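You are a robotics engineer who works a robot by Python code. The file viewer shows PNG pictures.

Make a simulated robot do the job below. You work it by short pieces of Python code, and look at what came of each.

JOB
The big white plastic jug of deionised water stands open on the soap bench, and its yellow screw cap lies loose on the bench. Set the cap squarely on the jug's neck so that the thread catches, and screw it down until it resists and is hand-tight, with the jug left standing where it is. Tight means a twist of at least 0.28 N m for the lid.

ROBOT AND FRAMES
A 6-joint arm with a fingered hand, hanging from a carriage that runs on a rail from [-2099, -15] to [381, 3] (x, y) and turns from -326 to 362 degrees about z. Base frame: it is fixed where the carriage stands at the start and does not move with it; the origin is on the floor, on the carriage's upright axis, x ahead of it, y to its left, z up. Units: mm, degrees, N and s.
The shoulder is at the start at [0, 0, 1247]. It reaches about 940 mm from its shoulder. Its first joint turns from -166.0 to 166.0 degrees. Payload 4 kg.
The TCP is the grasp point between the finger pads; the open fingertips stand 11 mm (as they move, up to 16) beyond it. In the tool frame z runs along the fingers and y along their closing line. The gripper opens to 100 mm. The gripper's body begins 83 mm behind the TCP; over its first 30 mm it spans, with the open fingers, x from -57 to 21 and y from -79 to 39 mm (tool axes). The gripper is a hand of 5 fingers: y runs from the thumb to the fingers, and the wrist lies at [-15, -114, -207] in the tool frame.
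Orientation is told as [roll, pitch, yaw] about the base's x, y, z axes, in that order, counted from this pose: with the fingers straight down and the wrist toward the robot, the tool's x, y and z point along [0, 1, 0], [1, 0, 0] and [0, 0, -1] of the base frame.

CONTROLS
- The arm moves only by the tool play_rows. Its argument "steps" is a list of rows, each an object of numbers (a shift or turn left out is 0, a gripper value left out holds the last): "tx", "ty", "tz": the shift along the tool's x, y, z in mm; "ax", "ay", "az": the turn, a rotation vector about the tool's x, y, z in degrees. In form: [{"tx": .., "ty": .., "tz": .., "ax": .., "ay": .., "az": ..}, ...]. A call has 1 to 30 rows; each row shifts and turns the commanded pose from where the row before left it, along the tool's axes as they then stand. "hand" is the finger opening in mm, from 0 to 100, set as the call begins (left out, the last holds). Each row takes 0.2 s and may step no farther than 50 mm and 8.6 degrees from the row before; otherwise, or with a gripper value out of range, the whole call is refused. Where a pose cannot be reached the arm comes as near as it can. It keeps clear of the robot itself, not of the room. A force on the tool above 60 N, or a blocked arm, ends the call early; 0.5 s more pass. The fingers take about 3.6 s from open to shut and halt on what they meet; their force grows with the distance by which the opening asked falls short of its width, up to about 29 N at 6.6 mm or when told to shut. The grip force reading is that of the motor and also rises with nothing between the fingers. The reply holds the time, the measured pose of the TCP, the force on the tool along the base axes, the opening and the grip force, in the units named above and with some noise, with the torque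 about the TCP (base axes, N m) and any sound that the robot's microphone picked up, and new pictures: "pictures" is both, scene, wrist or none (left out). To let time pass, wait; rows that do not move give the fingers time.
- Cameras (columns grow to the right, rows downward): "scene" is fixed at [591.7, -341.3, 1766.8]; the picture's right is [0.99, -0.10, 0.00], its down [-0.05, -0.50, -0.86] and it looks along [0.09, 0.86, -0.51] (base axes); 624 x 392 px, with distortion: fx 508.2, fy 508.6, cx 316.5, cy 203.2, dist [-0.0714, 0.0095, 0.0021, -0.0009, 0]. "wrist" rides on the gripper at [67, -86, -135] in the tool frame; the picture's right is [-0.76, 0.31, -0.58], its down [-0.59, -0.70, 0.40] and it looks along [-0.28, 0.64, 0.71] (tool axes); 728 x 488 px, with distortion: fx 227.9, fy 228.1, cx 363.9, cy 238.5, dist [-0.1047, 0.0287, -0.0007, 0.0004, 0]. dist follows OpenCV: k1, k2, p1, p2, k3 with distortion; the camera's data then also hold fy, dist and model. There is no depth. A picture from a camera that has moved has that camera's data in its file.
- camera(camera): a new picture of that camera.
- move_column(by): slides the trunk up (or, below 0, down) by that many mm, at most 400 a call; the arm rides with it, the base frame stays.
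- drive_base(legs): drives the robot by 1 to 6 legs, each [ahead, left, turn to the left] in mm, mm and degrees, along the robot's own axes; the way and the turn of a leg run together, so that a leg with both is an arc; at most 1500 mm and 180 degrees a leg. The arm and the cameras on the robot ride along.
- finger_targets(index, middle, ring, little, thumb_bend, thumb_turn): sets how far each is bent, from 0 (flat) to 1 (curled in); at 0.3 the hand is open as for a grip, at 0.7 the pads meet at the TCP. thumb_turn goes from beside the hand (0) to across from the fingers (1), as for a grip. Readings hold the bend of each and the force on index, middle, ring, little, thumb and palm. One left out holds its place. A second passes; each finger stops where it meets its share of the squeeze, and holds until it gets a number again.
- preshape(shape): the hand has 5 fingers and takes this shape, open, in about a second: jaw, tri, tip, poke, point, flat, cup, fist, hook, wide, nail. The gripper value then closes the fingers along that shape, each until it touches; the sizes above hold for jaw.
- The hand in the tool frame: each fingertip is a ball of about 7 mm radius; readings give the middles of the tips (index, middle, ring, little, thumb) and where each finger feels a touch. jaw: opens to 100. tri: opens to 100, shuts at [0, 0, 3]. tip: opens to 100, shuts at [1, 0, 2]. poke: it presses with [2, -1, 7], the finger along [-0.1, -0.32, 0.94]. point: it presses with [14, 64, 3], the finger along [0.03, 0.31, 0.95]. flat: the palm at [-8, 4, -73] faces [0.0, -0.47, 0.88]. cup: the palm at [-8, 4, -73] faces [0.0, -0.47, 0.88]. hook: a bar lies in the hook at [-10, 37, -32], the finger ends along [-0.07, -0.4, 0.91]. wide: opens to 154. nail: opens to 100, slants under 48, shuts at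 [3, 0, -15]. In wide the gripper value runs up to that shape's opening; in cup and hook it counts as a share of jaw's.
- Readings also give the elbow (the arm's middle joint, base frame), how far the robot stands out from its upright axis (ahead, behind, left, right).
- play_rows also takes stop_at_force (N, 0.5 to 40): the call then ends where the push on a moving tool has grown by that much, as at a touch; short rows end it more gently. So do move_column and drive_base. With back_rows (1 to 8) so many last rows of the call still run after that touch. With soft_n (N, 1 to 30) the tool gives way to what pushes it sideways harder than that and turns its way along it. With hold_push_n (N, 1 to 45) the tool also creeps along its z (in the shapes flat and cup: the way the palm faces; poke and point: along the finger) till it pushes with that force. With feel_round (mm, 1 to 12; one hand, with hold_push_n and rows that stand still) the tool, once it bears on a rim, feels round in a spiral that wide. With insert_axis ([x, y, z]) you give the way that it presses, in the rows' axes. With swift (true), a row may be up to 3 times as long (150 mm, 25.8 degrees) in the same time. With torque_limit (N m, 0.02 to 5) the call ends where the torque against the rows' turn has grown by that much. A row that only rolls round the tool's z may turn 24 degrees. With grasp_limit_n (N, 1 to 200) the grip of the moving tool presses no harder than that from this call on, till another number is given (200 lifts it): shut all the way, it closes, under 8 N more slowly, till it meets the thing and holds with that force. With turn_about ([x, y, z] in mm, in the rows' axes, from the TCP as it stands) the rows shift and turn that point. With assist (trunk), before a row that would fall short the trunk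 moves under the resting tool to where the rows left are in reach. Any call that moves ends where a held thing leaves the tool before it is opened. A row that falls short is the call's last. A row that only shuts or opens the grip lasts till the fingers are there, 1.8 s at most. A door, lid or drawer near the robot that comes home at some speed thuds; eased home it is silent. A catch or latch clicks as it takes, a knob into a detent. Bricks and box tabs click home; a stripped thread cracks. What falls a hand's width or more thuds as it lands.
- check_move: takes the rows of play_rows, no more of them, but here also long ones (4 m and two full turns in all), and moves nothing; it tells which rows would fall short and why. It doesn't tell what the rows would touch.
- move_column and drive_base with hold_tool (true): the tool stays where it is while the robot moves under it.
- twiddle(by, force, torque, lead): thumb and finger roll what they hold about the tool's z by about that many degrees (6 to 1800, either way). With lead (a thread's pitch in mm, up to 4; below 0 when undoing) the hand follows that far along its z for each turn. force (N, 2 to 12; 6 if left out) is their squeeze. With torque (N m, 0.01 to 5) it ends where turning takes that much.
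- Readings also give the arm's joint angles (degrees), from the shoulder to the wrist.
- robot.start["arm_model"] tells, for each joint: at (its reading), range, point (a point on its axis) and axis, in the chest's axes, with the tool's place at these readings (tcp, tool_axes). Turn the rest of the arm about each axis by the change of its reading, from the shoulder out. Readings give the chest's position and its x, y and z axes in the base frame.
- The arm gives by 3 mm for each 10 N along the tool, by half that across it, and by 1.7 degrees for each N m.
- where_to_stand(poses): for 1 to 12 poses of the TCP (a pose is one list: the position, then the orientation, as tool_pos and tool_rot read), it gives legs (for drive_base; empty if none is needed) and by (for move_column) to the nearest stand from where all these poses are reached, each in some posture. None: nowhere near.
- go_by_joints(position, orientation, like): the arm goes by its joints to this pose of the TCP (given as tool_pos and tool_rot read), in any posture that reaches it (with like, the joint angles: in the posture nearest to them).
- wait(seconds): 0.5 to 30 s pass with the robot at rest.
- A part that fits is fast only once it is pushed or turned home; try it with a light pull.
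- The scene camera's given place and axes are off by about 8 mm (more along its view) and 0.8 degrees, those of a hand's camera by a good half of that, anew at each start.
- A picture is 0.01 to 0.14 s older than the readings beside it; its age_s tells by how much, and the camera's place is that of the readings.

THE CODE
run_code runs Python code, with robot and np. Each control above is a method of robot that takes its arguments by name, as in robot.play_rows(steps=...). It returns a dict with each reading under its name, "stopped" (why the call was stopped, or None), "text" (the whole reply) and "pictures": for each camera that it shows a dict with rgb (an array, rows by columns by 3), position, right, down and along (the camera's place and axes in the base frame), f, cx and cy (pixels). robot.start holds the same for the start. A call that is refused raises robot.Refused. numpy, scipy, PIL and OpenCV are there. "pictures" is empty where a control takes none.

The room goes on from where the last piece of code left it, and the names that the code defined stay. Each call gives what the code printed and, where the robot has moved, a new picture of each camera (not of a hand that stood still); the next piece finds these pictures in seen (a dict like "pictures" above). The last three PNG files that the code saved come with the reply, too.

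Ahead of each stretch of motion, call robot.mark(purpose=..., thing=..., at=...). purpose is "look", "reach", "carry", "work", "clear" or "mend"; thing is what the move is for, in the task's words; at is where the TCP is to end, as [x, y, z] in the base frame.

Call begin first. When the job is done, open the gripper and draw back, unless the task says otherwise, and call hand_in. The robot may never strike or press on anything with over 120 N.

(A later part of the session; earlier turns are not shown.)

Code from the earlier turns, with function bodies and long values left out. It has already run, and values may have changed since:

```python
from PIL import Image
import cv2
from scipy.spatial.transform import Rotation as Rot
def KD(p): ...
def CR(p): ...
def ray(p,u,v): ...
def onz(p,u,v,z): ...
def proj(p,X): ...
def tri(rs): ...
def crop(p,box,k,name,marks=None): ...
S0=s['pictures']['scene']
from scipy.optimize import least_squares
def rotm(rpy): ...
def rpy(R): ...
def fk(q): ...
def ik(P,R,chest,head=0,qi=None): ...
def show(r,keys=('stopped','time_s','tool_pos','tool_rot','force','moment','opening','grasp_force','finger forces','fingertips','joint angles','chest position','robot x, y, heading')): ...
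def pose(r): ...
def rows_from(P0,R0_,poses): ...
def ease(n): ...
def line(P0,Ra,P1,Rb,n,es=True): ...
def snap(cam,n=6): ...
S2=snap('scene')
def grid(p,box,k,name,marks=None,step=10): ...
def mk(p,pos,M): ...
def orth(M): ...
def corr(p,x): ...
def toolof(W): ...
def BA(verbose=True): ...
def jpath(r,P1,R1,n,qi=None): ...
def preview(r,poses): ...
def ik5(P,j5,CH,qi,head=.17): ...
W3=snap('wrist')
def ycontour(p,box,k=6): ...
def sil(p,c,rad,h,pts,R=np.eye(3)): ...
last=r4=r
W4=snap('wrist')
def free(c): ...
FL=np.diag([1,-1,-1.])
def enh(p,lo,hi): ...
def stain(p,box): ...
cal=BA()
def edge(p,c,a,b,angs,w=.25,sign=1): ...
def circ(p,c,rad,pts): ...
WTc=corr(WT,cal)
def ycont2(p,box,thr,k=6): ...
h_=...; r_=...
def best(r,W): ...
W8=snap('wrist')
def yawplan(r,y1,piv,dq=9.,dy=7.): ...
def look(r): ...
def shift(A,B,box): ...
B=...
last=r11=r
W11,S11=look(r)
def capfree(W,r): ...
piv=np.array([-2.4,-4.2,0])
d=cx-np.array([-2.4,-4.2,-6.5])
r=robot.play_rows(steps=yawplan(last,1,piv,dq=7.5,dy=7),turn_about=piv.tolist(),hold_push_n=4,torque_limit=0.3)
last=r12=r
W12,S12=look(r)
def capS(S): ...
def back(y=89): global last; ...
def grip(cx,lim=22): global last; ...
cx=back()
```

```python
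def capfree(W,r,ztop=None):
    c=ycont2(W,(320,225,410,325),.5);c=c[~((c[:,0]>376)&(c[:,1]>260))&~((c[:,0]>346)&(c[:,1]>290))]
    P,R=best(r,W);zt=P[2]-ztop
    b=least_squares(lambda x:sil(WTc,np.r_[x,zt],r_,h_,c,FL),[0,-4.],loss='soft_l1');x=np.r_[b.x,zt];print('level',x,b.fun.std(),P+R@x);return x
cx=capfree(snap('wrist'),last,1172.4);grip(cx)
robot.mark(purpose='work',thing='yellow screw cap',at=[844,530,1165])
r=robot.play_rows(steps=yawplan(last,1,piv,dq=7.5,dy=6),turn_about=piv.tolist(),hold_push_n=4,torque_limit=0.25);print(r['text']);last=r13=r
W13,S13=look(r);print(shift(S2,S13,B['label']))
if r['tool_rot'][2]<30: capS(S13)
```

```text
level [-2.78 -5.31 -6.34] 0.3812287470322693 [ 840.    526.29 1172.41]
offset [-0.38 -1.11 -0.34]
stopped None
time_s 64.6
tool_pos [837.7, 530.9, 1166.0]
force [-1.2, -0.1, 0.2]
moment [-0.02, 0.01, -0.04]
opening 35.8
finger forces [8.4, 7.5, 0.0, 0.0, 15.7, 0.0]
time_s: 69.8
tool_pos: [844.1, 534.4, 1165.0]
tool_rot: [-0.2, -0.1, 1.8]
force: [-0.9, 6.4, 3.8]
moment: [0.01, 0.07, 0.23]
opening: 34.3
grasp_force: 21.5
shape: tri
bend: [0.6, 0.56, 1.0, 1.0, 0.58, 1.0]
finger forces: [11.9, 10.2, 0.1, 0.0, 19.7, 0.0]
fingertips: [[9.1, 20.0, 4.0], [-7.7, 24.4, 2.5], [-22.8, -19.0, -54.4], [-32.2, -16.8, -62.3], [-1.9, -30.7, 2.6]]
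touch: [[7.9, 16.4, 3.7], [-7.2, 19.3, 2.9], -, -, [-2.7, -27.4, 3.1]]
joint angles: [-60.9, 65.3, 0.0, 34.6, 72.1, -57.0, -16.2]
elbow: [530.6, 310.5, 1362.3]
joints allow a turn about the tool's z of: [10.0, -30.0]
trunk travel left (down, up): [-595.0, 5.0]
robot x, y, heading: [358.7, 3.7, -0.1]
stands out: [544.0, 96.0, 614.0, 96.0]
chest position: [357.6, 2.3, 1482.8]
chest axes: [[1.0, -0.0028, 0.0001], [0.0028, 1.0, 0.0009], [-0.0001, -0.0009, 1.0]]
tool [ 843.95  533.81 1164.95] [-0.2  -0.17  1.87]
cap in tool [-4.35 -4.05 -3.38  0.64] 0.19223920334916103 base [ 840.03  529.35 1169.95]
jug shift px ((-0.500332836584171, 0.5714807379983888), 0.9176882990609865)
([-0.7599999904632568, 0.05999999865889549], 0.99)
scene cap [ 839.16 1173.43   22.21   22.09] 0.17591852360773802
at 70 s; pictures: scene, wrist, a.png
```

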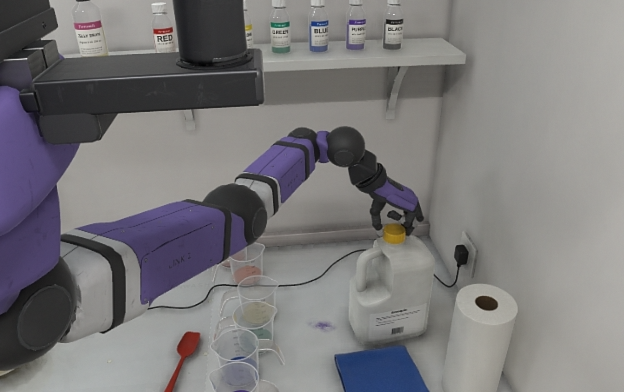

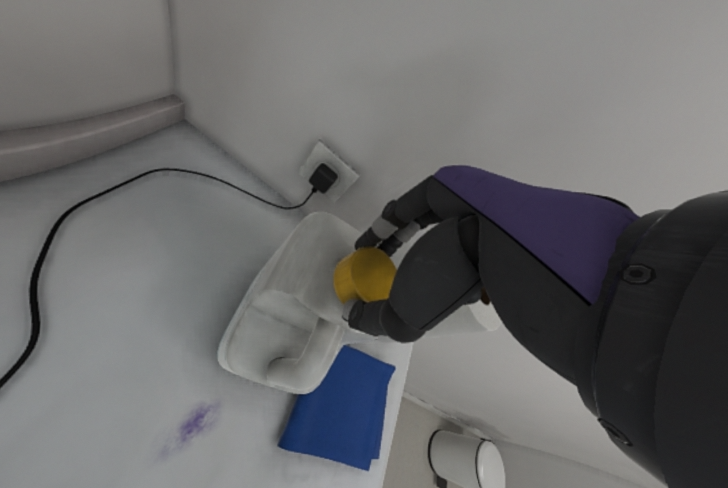

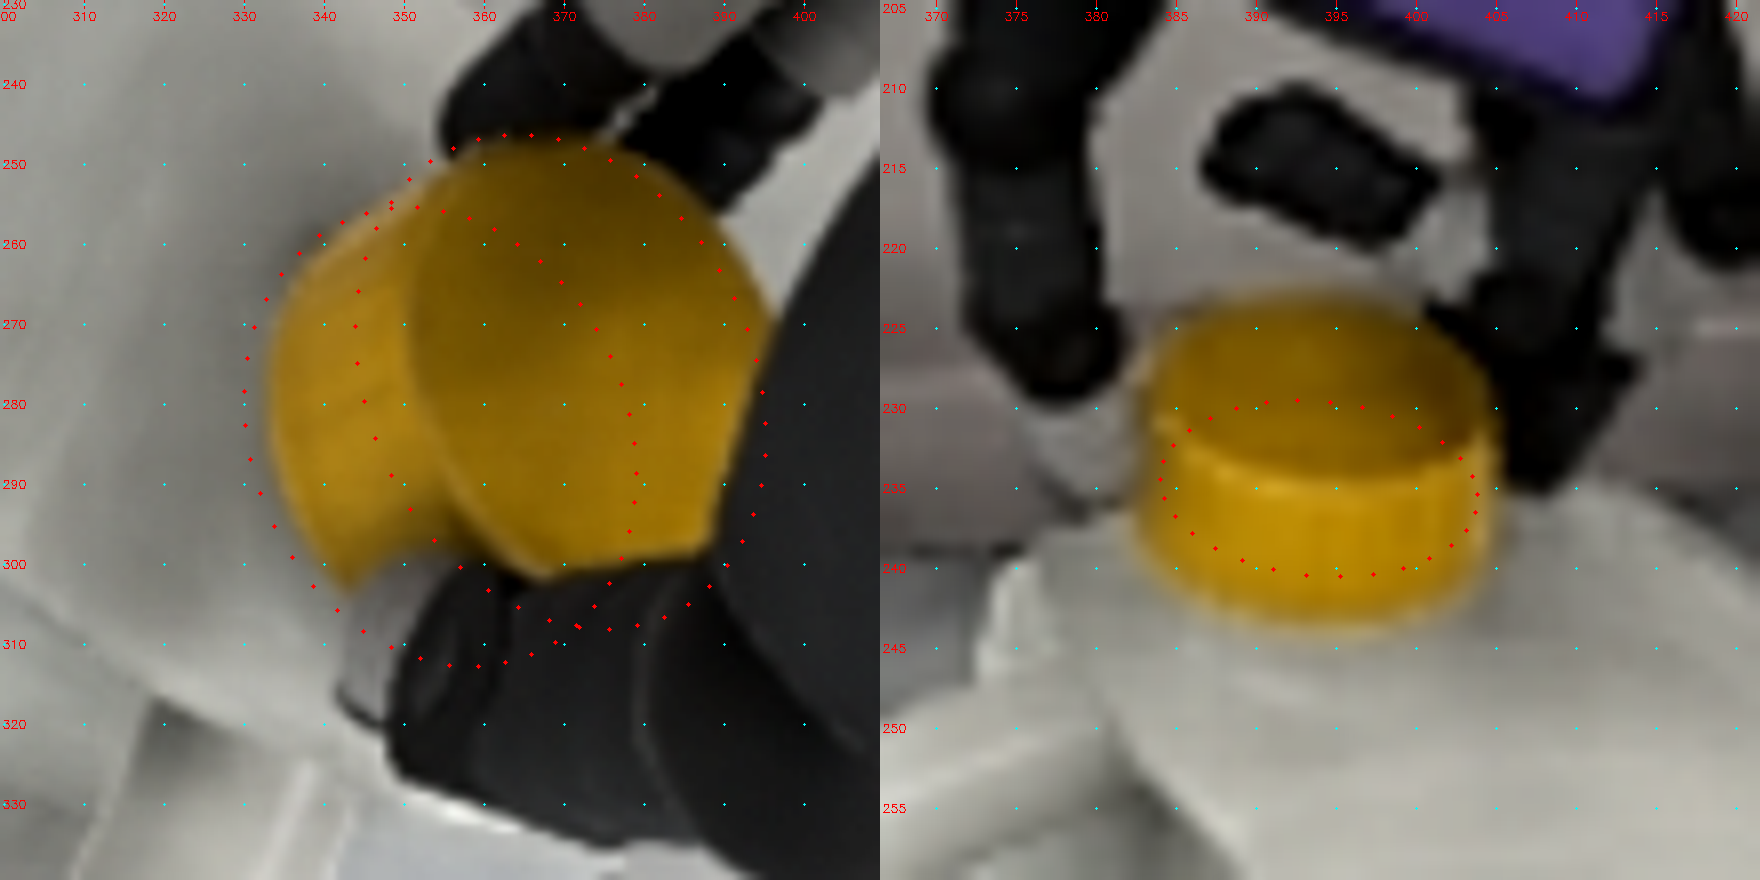

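```python
robot.mark(purpose='work',thing='yellow screw cap',at=[838,532,1165])
rows=yawplan(last,89,piv,dq=13,dy=11)
r=robot.play_rows(steps=[dict(tz=-2.5),{},{},{}]+rows,turn_about=piv.tolist(),hand=60);show(r,('stopped','time_s','tool_pos','tool_rot','force','moment','opening'));last=r
cx=capfree(snap('wrist'),last,1171.6);grip(cx,200)
rows=[dict(az=2.5,tx=.6)]*4+[dict(az=2.,tx=.2)]*7+[dict(az=2.)]*5
r=robot.play_rows(steps=rows,turn_about=piv.tolist(),hold_push_n=7,torque_limit=0.38);print(r['text']);last=r14=r
W14,S14=look(r);print(shift(S2,S14,B['label']))
```

```text
stopped None
time_s 73.9
tool_pos [838.1, 531.7, 1165.1]
tool_rot [-0.4, 0.1, 88.4]
force [-0.4, 0.3, -0.3]
moment [-0.01, 0.0, 0.04]
opening 62.1
level [-2.53 -5.62 -6.84] 0.37368764013760924 [ 840.75  526.63 1171.63]
offset [-0.13 -1.42 -0.84]
stopped None
time_s 75.8
tool_pos [840.3, 531.5, 1165.6]
force [3.3, -1.6, 0.0]
moment [-0.07, -0.09, -0.16]
opening 32.5
finger forces [8.7, 22.3, 0.0, 0.0, 29.9, 0.1]
time_s: 81.3
tool_pos: [838.2, 532.8, 1164.4]
tool_rot: [-0.3, -0.2, 61.4]
force: [0.5, 0.1, 0.5]
moment: [-0.04, 0.03, 0.5]
opening: 31.8
grasp_force: 29.3
shape: tri
bend: [0.58, 0.57, 1.0, 1.0, 0.55, 1.0]
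finger forces: [8.6, 18.0, 0.0, 0.1, 29.9, 0.1]
fingertips: [[6.2, 23.5, 3.9], [-10.3, 23.0, 5.2], [-22.6, -19.0, -55.6], [-32.6, -17.1, -62.1], [-0.3, -31.0, 2.7]]
touch: [[5.4, 18.9, 3.8], [-8.7, 20.3, 5.2], -, -, [1.2, -25.8, 3.1]]
joint angles: [-38.6, 52.5, 0.0, 61.1, -50.2, -72.4, 29.9]
elbow: [604.0, 197.1, 1285.1]
joints allow a turn about the tool's z of: [0.0, -30.0]
trunk travel left (down, up): [-595.0, 5.0]
robot x, y, heading: [359.5, 2.3, -0.1]
stands out: [544.0, 100.0, 582.0, 100.0]
chest position: [357.5, 1.8, 1482.7]
chest axes: [[1.0, -0.0028, 0.0], [0.0028, 1.0, -0.0001], [0.0, 0.0001, 1.0]]
stopped in row 14: the torque grew by the amount asked; the commanded pose is now the measured one
tool [ 838.63  533.93 1164.63] [-0.3  -0.23 61.48]
cap in tool [-2.55 -3.18 -4.19 -0.2 ] 0.18309388092438725 base [ 839.31  529.91 1169.63]
jug shift px ((0.06819730023057957, 0.5044272374663343), 0.34684639950890267)
([-8.130000114440918, 0.23999999463558197], 0.61)
at 81 s; pictures: scene, wrist, a.png
```

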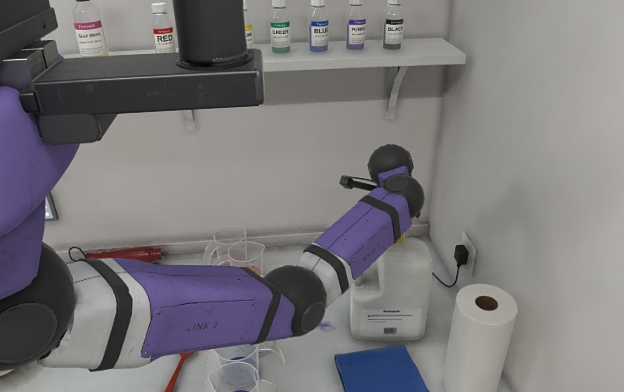

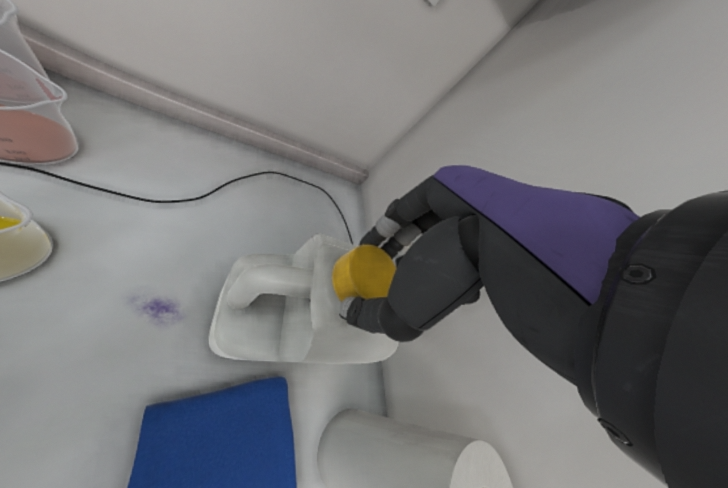

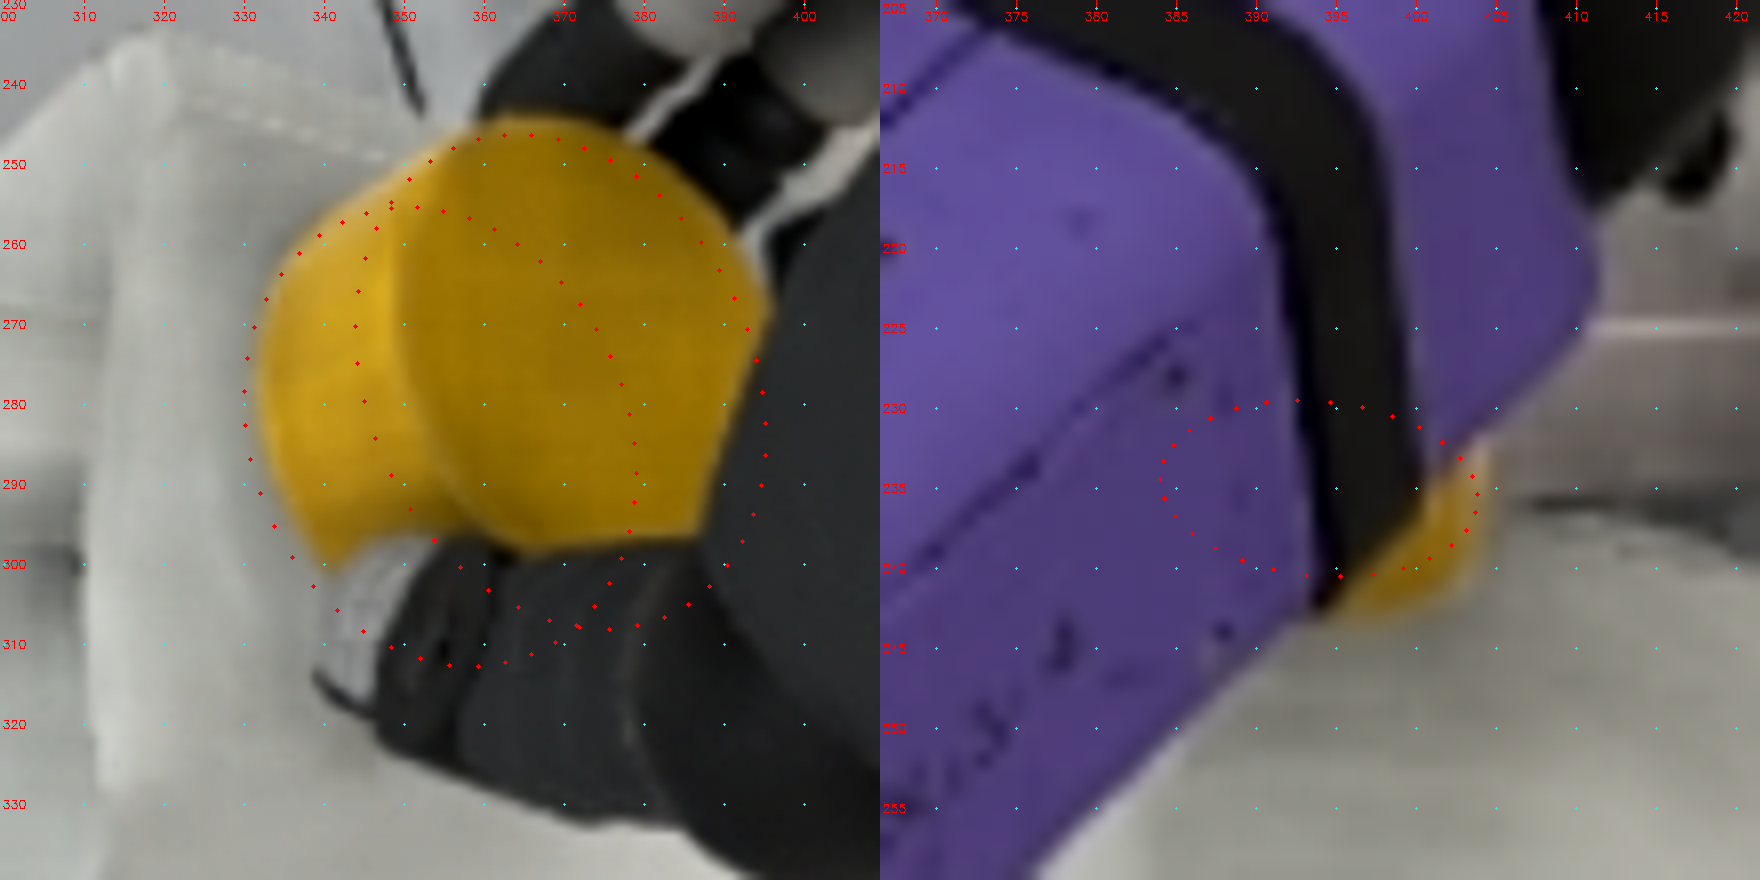

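```python
a=grid(S2,(340,215,450,355),7,None);b=grid(S14,(340,215,450,355),7,None)
Image.fromarray(np.hstack([a,b])).save('a.png')
def topview(W,z,k=3):
    xs=np.arange(720,960,1/k);ys=np.arange(640,410,-1/k);X,Y=np.meshgrid(xs,ys)
    uv=proj(corr(W,cal),np.c_[X.ravel(),Y.ravel(),np.full(X.size,z)]).reshape(*X.shape,2).astype(np.float32)
    return cv2.remap(enh(W,40,190)['rgb'],uv[...,0],uv[...,1],cv2.INTER_CUBIC)
Image.fromarray(np.hstack([topview(W8,1000),topview(W14,1000)])).save('b.png')
```

```text
at 81 s; pictures: a.png, b.png
```

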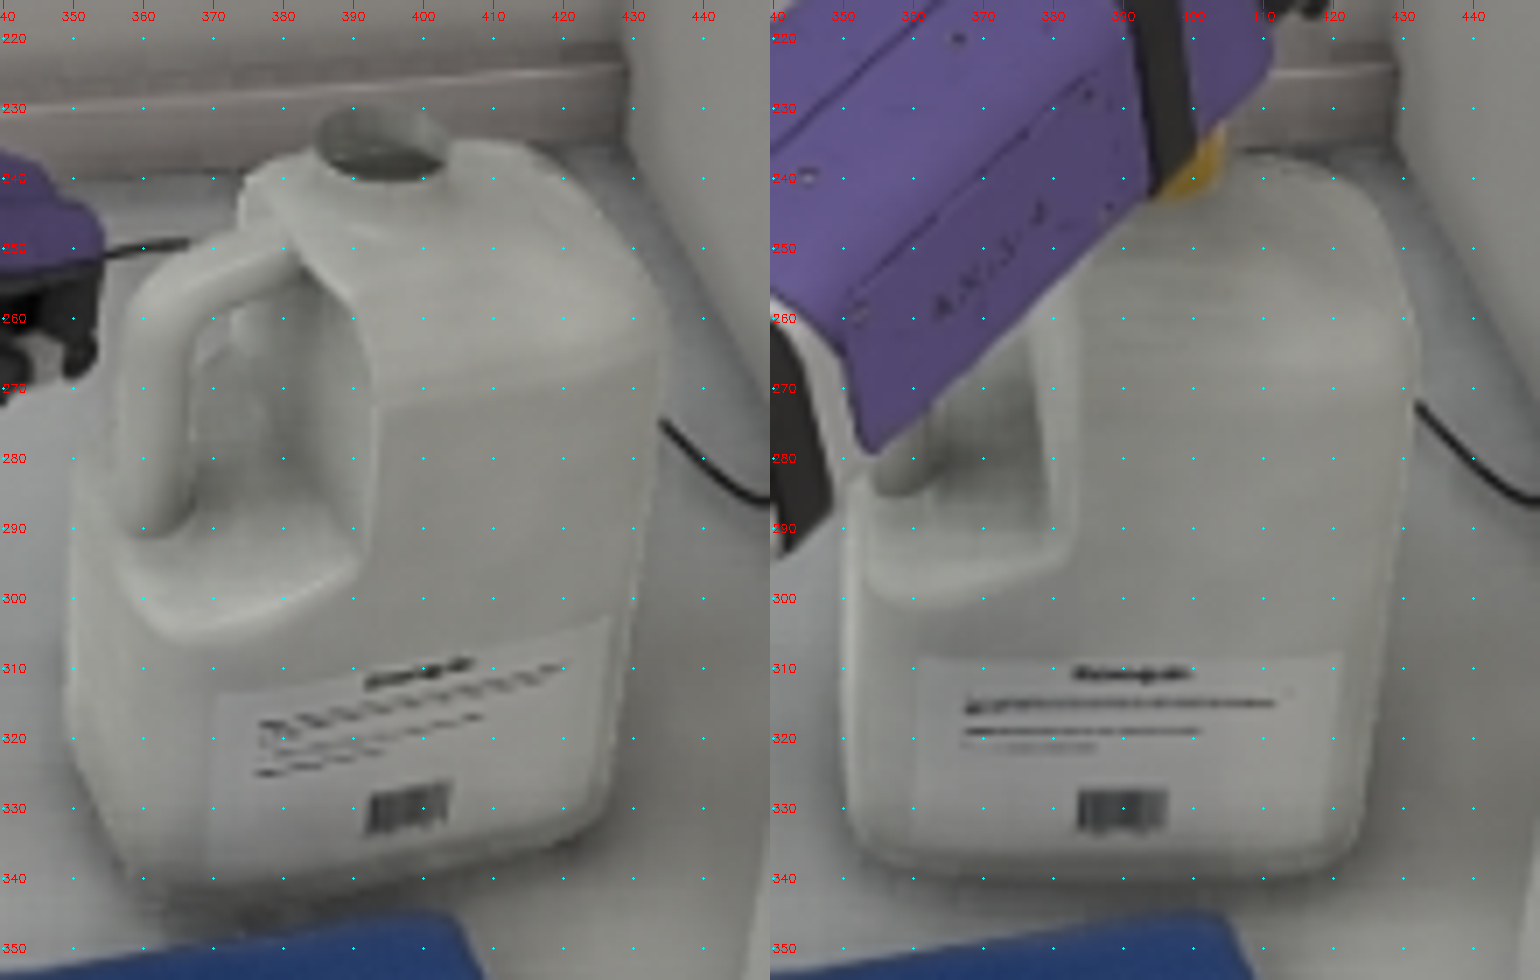

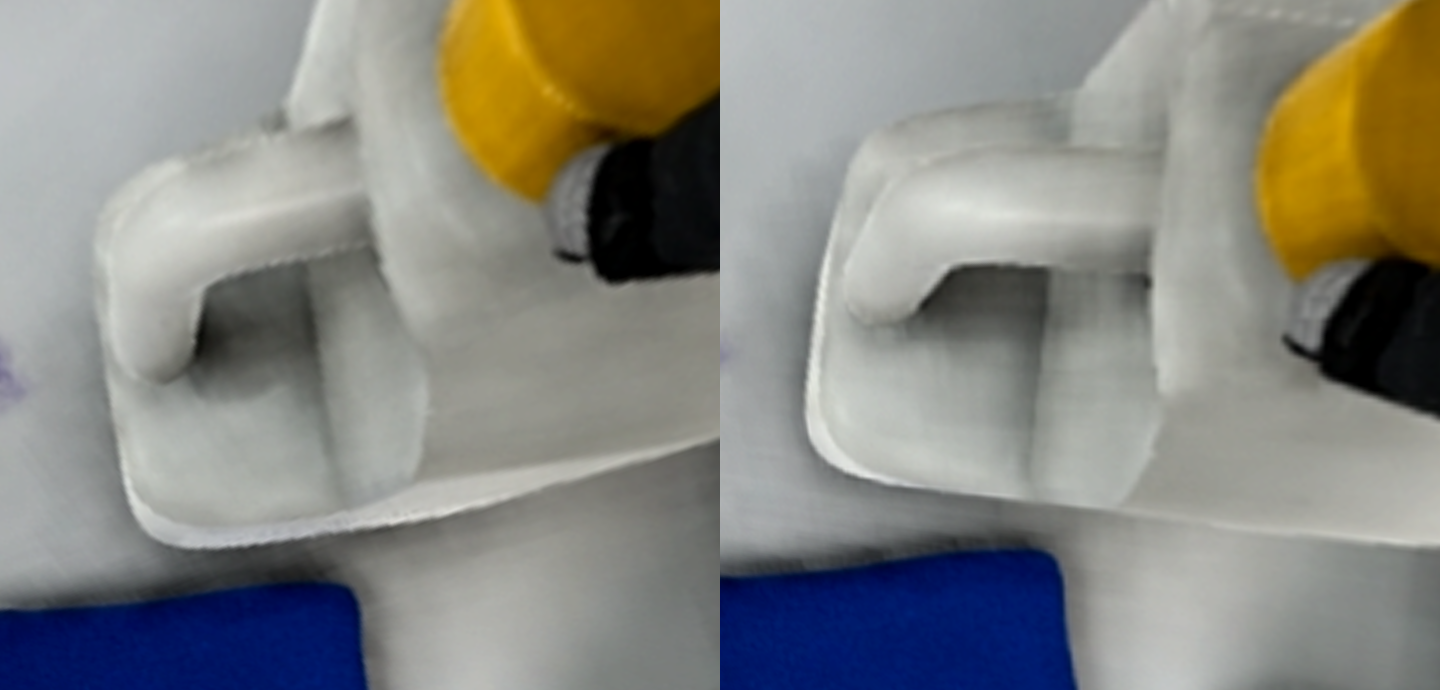

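```python
r=robot.wait(seconds=0.5);print(r['text']);last=r
Sc=corr(S0,cal)
for a,b in (((370.3,313.7),(426.5,302.3)),((360.5,308),(421.3,307.6))):
    d=onz(Sc,*b,985)-onz(Sc,*a,985);print(np.degrees(np.arctan2(d[1],d[0])),np.linalg.norm(d))
```

```text
time_s: 81.8
tool_pos: [838.2, 532.8, 1164.4]
tool_rot: [-0.3, -0.2, 61.4]
force: [-1.2, 0.0, 1.6]
mean force: [-0.57, -0.9, 0.94]
moment: [-0.07, 0.05, 0.46]
opening: 31.9
grasp_force: 28.7
shape: tri
bend: [0.58, 0.57, 1.0, 1.0, 0.55, 1.0]
finger forces: [8.5, 18.0, 0.1, 0.1, 28.3, 0.0]
fingertips: [[6.2, 23.5, 3.9], [-10.3, 23.0, 5.2], [-22.6, -19.0, -55.6], [-32.6, -17.1, -62.1], [1.2, -30.8, 3.3]]
touch: [[4.2, 18.9, 3.0], [-9.0, 20.3, 4.6], -, -, [0.7, -26.5, 3.1]]
joint angles: [-38.6, 52.5, 0.0, 61.0, -50.2, -72.3, 30.0]
elbow: [604.0, 197.1, 1285.1]
trunk travel left (down, up): [-595.0, 5.0]
robot x, y, heading: [359.5, 2.3, -0.1]
stands out: [544.0, 100.0, 582.0, 100.0]
chest position: [357.5, 1.8, 1482.8]
chest axes: [[1.0, -0.0029, -0.0001], [0.0029, 1.0, 0.0], [0.0001, 0.0, 1.0]]
8.806017910850263 135.2303006615856
-6.6439497621925065 135.88477688224705
at 82 s; pictures: scene, wrist
```

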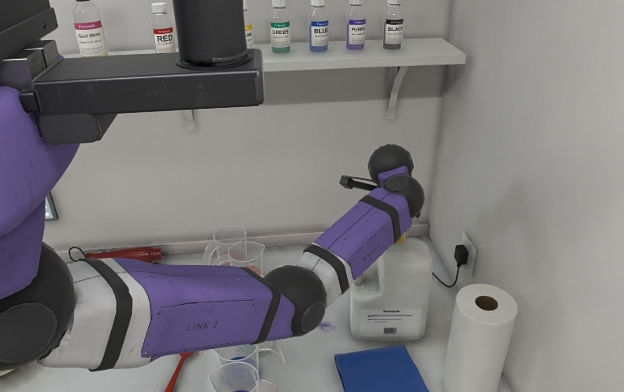

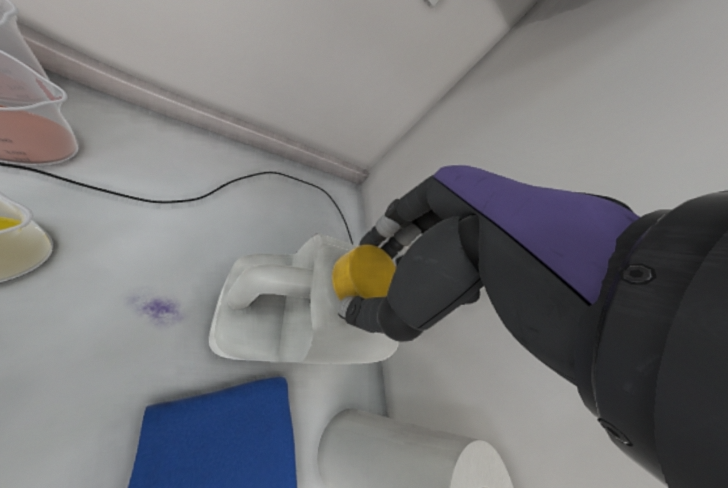

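```python
P,R=pose(last)
rows=rows_from(P,R,line(P,R,P+[0,6,85],rotm([0,0,62]),7))
t=robot.check_move(steps=rows)['text'];print(t);assert t.startswith('every')
robot.mark(purpose='clear',thing='yellow screw cap',at=(P+[0,6,85]).tolist())
r=robot.play_rows(steps=[{}]+rows,hand=75);print(r['text']);last=r
W15=snap('wrist');S15=snap('scene',8)
c=ycont2(W15,(280,255,345,335),.5);c=c[c[:,1]<318]
b=least_squares(lambda x:sil(corr(W15,cal),x[:3],r_,h_,c,Rot.from_rotvec([x[3],x[4],0],degrees=True).as_matrix()),[839,528,1171,0,0.],loss='soft_l1');print('cap',b.x,b.fun.std())
a=grid(enh(W15,20,190),(260,240,370,350),8,None);b=grid(enh(S15,30,200),(340,195,450,305),8,None)
Image.fromarray(np.hstack([a,b])).save('a.png')
for n in ('roll','cloth','plug'): print(n,shift(S2,S15,B[n]))
```

```text
every row is in reach
fingertips at the last pose, as now bent (base frame): [[843.0, 563.0, 1245.0], [858.0, 555.0, 1244.0], [849.0, 512.0, 1304.0], [858.0, 509.0, 1311.0], [822.0, 513.0, 1246.0]]
time_s: 84.9
tool_pos: [838.9, 540.2, 1249.3]
tool_rot: [0.0, -0.1, 61.0]
force: [-0.1, 0.7, -0.2]
moment: [-0.03, 0.02, -0.01]
opening: 75.3
grasp_force: 0.0
shape: tri
bend: [0.4, 0.4, 0.94, 0.96, 0.4, 0.99]
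finger forces: [0.0, 0.0, 0.0, 0.0, 0.0, 0.0]
fingertips: [[7.6, 43.4, 2.3], [-8.8, 43.4, 3.9], [-23.3, -16.9, -41.1], [-33.2, -15.4, -48.7], [-0.5, -45.5, 2.9]]
joint angles: [-37.7, 63.9, 0.0, 55.5, -69.7, -75.0, 49.9]
elbow: [633.3, 212.4, 1354.4]
joints allow a turn about the tool's z of: [10.0, -30.0]
trunk travel left (down, up): [-595.0, 5.0]
robot x, y, heading: [359.5, 2.3, -0.1]
stands out: [545.0, 99.0, 598.0, 99.0]
chest position: [357.5, 1.8, 1482.8]
chest axes: [[1.0, -0.003, 0.0], [0.003, 1.0, 0.0], [0.0, 0.0, 1.0]]
cap [ 837.3   529.18 1171.54    1.82   -1.74] 0.309751033791725
roll ([-0.009999999776482582, 0.009999999776482582], 1.0)
cloth ([-0.009999999776482582, -0.019999999552965164], 1.0)
plug ([0.019999999552965164, 0.009999999776482582], 1.0)
at 85 s; pictures: scene, wrist, a.png
```

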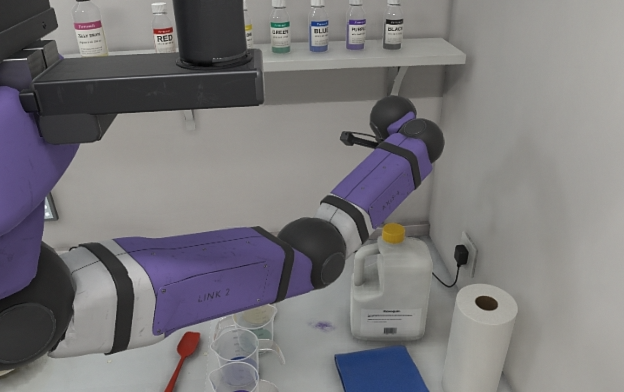

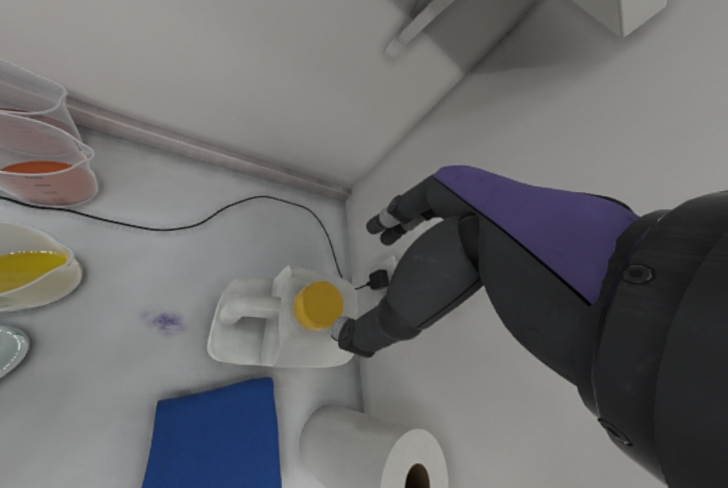

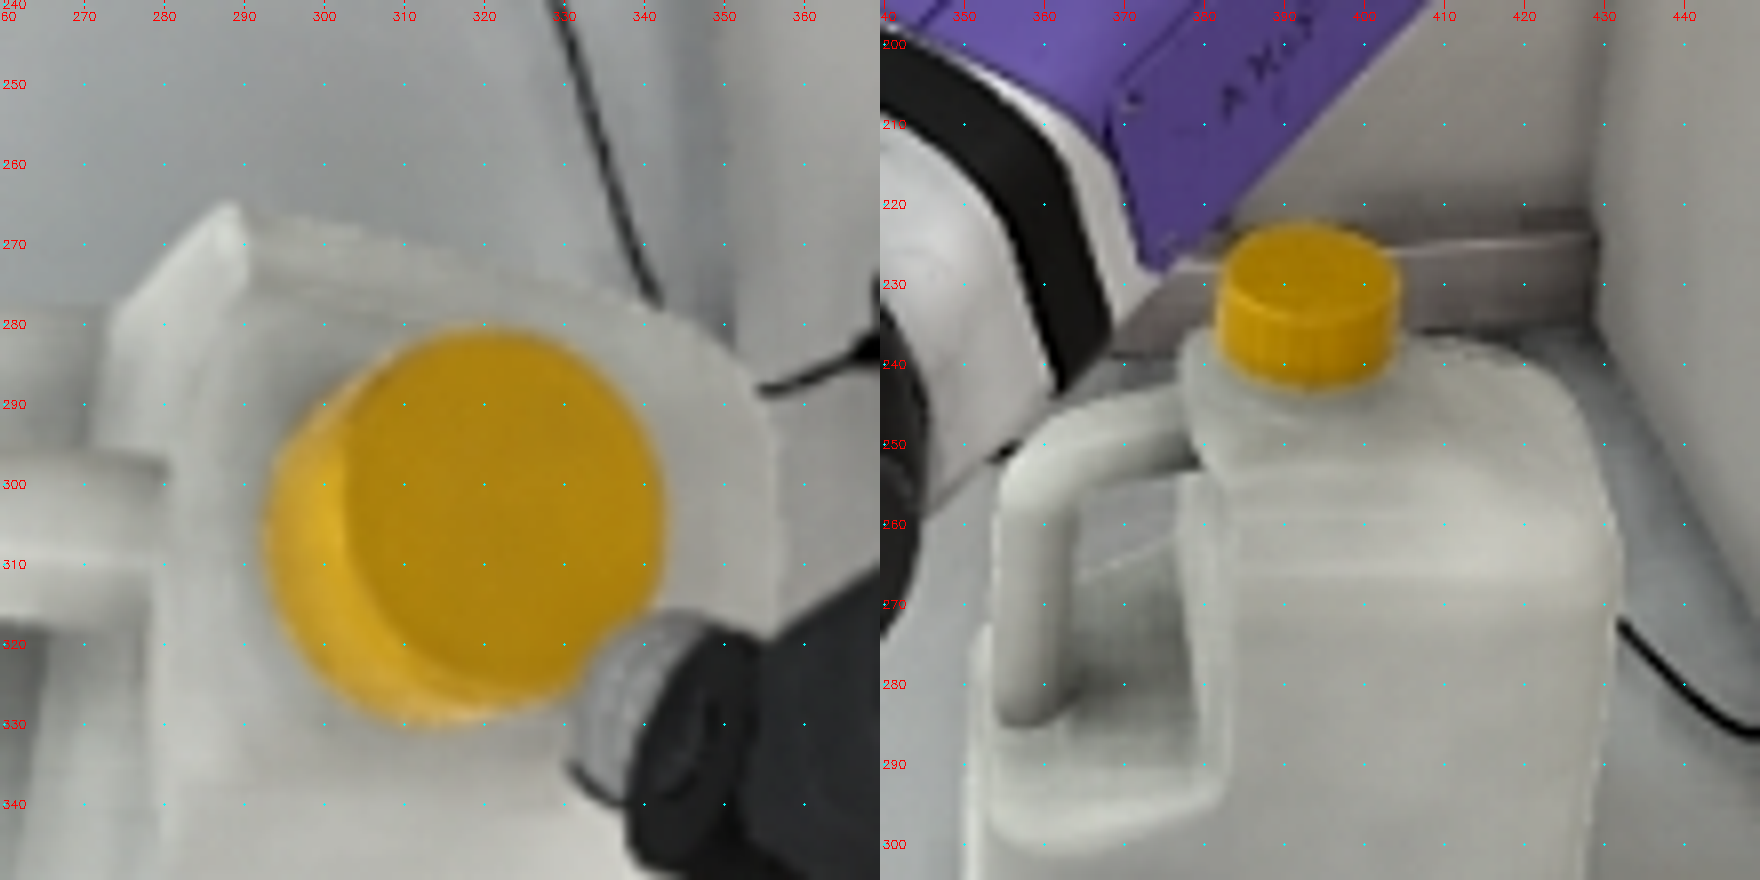

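```python
def tiltfit(views,x0):
    def f(x):
        R=Rot.from_rotvec([x[3],x[4],0],degrees=True).as_matrix()
        return np.concatenate([sil(corr(p,cal),x[:3]+(np.r_[x[5],0,x[6]] if i else 0),r_+(x[7] if i else 0),h_,c,R) for i,(p,c) in enumerate(views)])
    b=least_squares(f,list(x0)+[0,0,0,0,0.],loss='soft_l1');print(b.x,b.fun.std())
c=ycont2(W15,(280,265,355,340),.5);c=c[~((c[:,0]>327)&(c[:,1]>312))]
tiltfit([(W15,c),(S15,ycont2(S15,(375,215,415,252),.5))],[838,528,1171])
tiltfit([(W3,ycont2(W3,(285,250,360,325),.5)),(S2,ycont2(S2,(295,305,340,350),.5))],[675,524,923])
```

```text
[ 837.58  529.25 1172.33   -0.16    0.8     0.44    0.6    -0.28] 0.13481962546412976
[675.92 524.63 921.46   1.31  -0.61   0.52   1.73  -1.2 ] 0.20797397079947183
at 85 s; pictures: none, as the robot has not moved
```

Request:
hand_in()

```text
Handed in.
```

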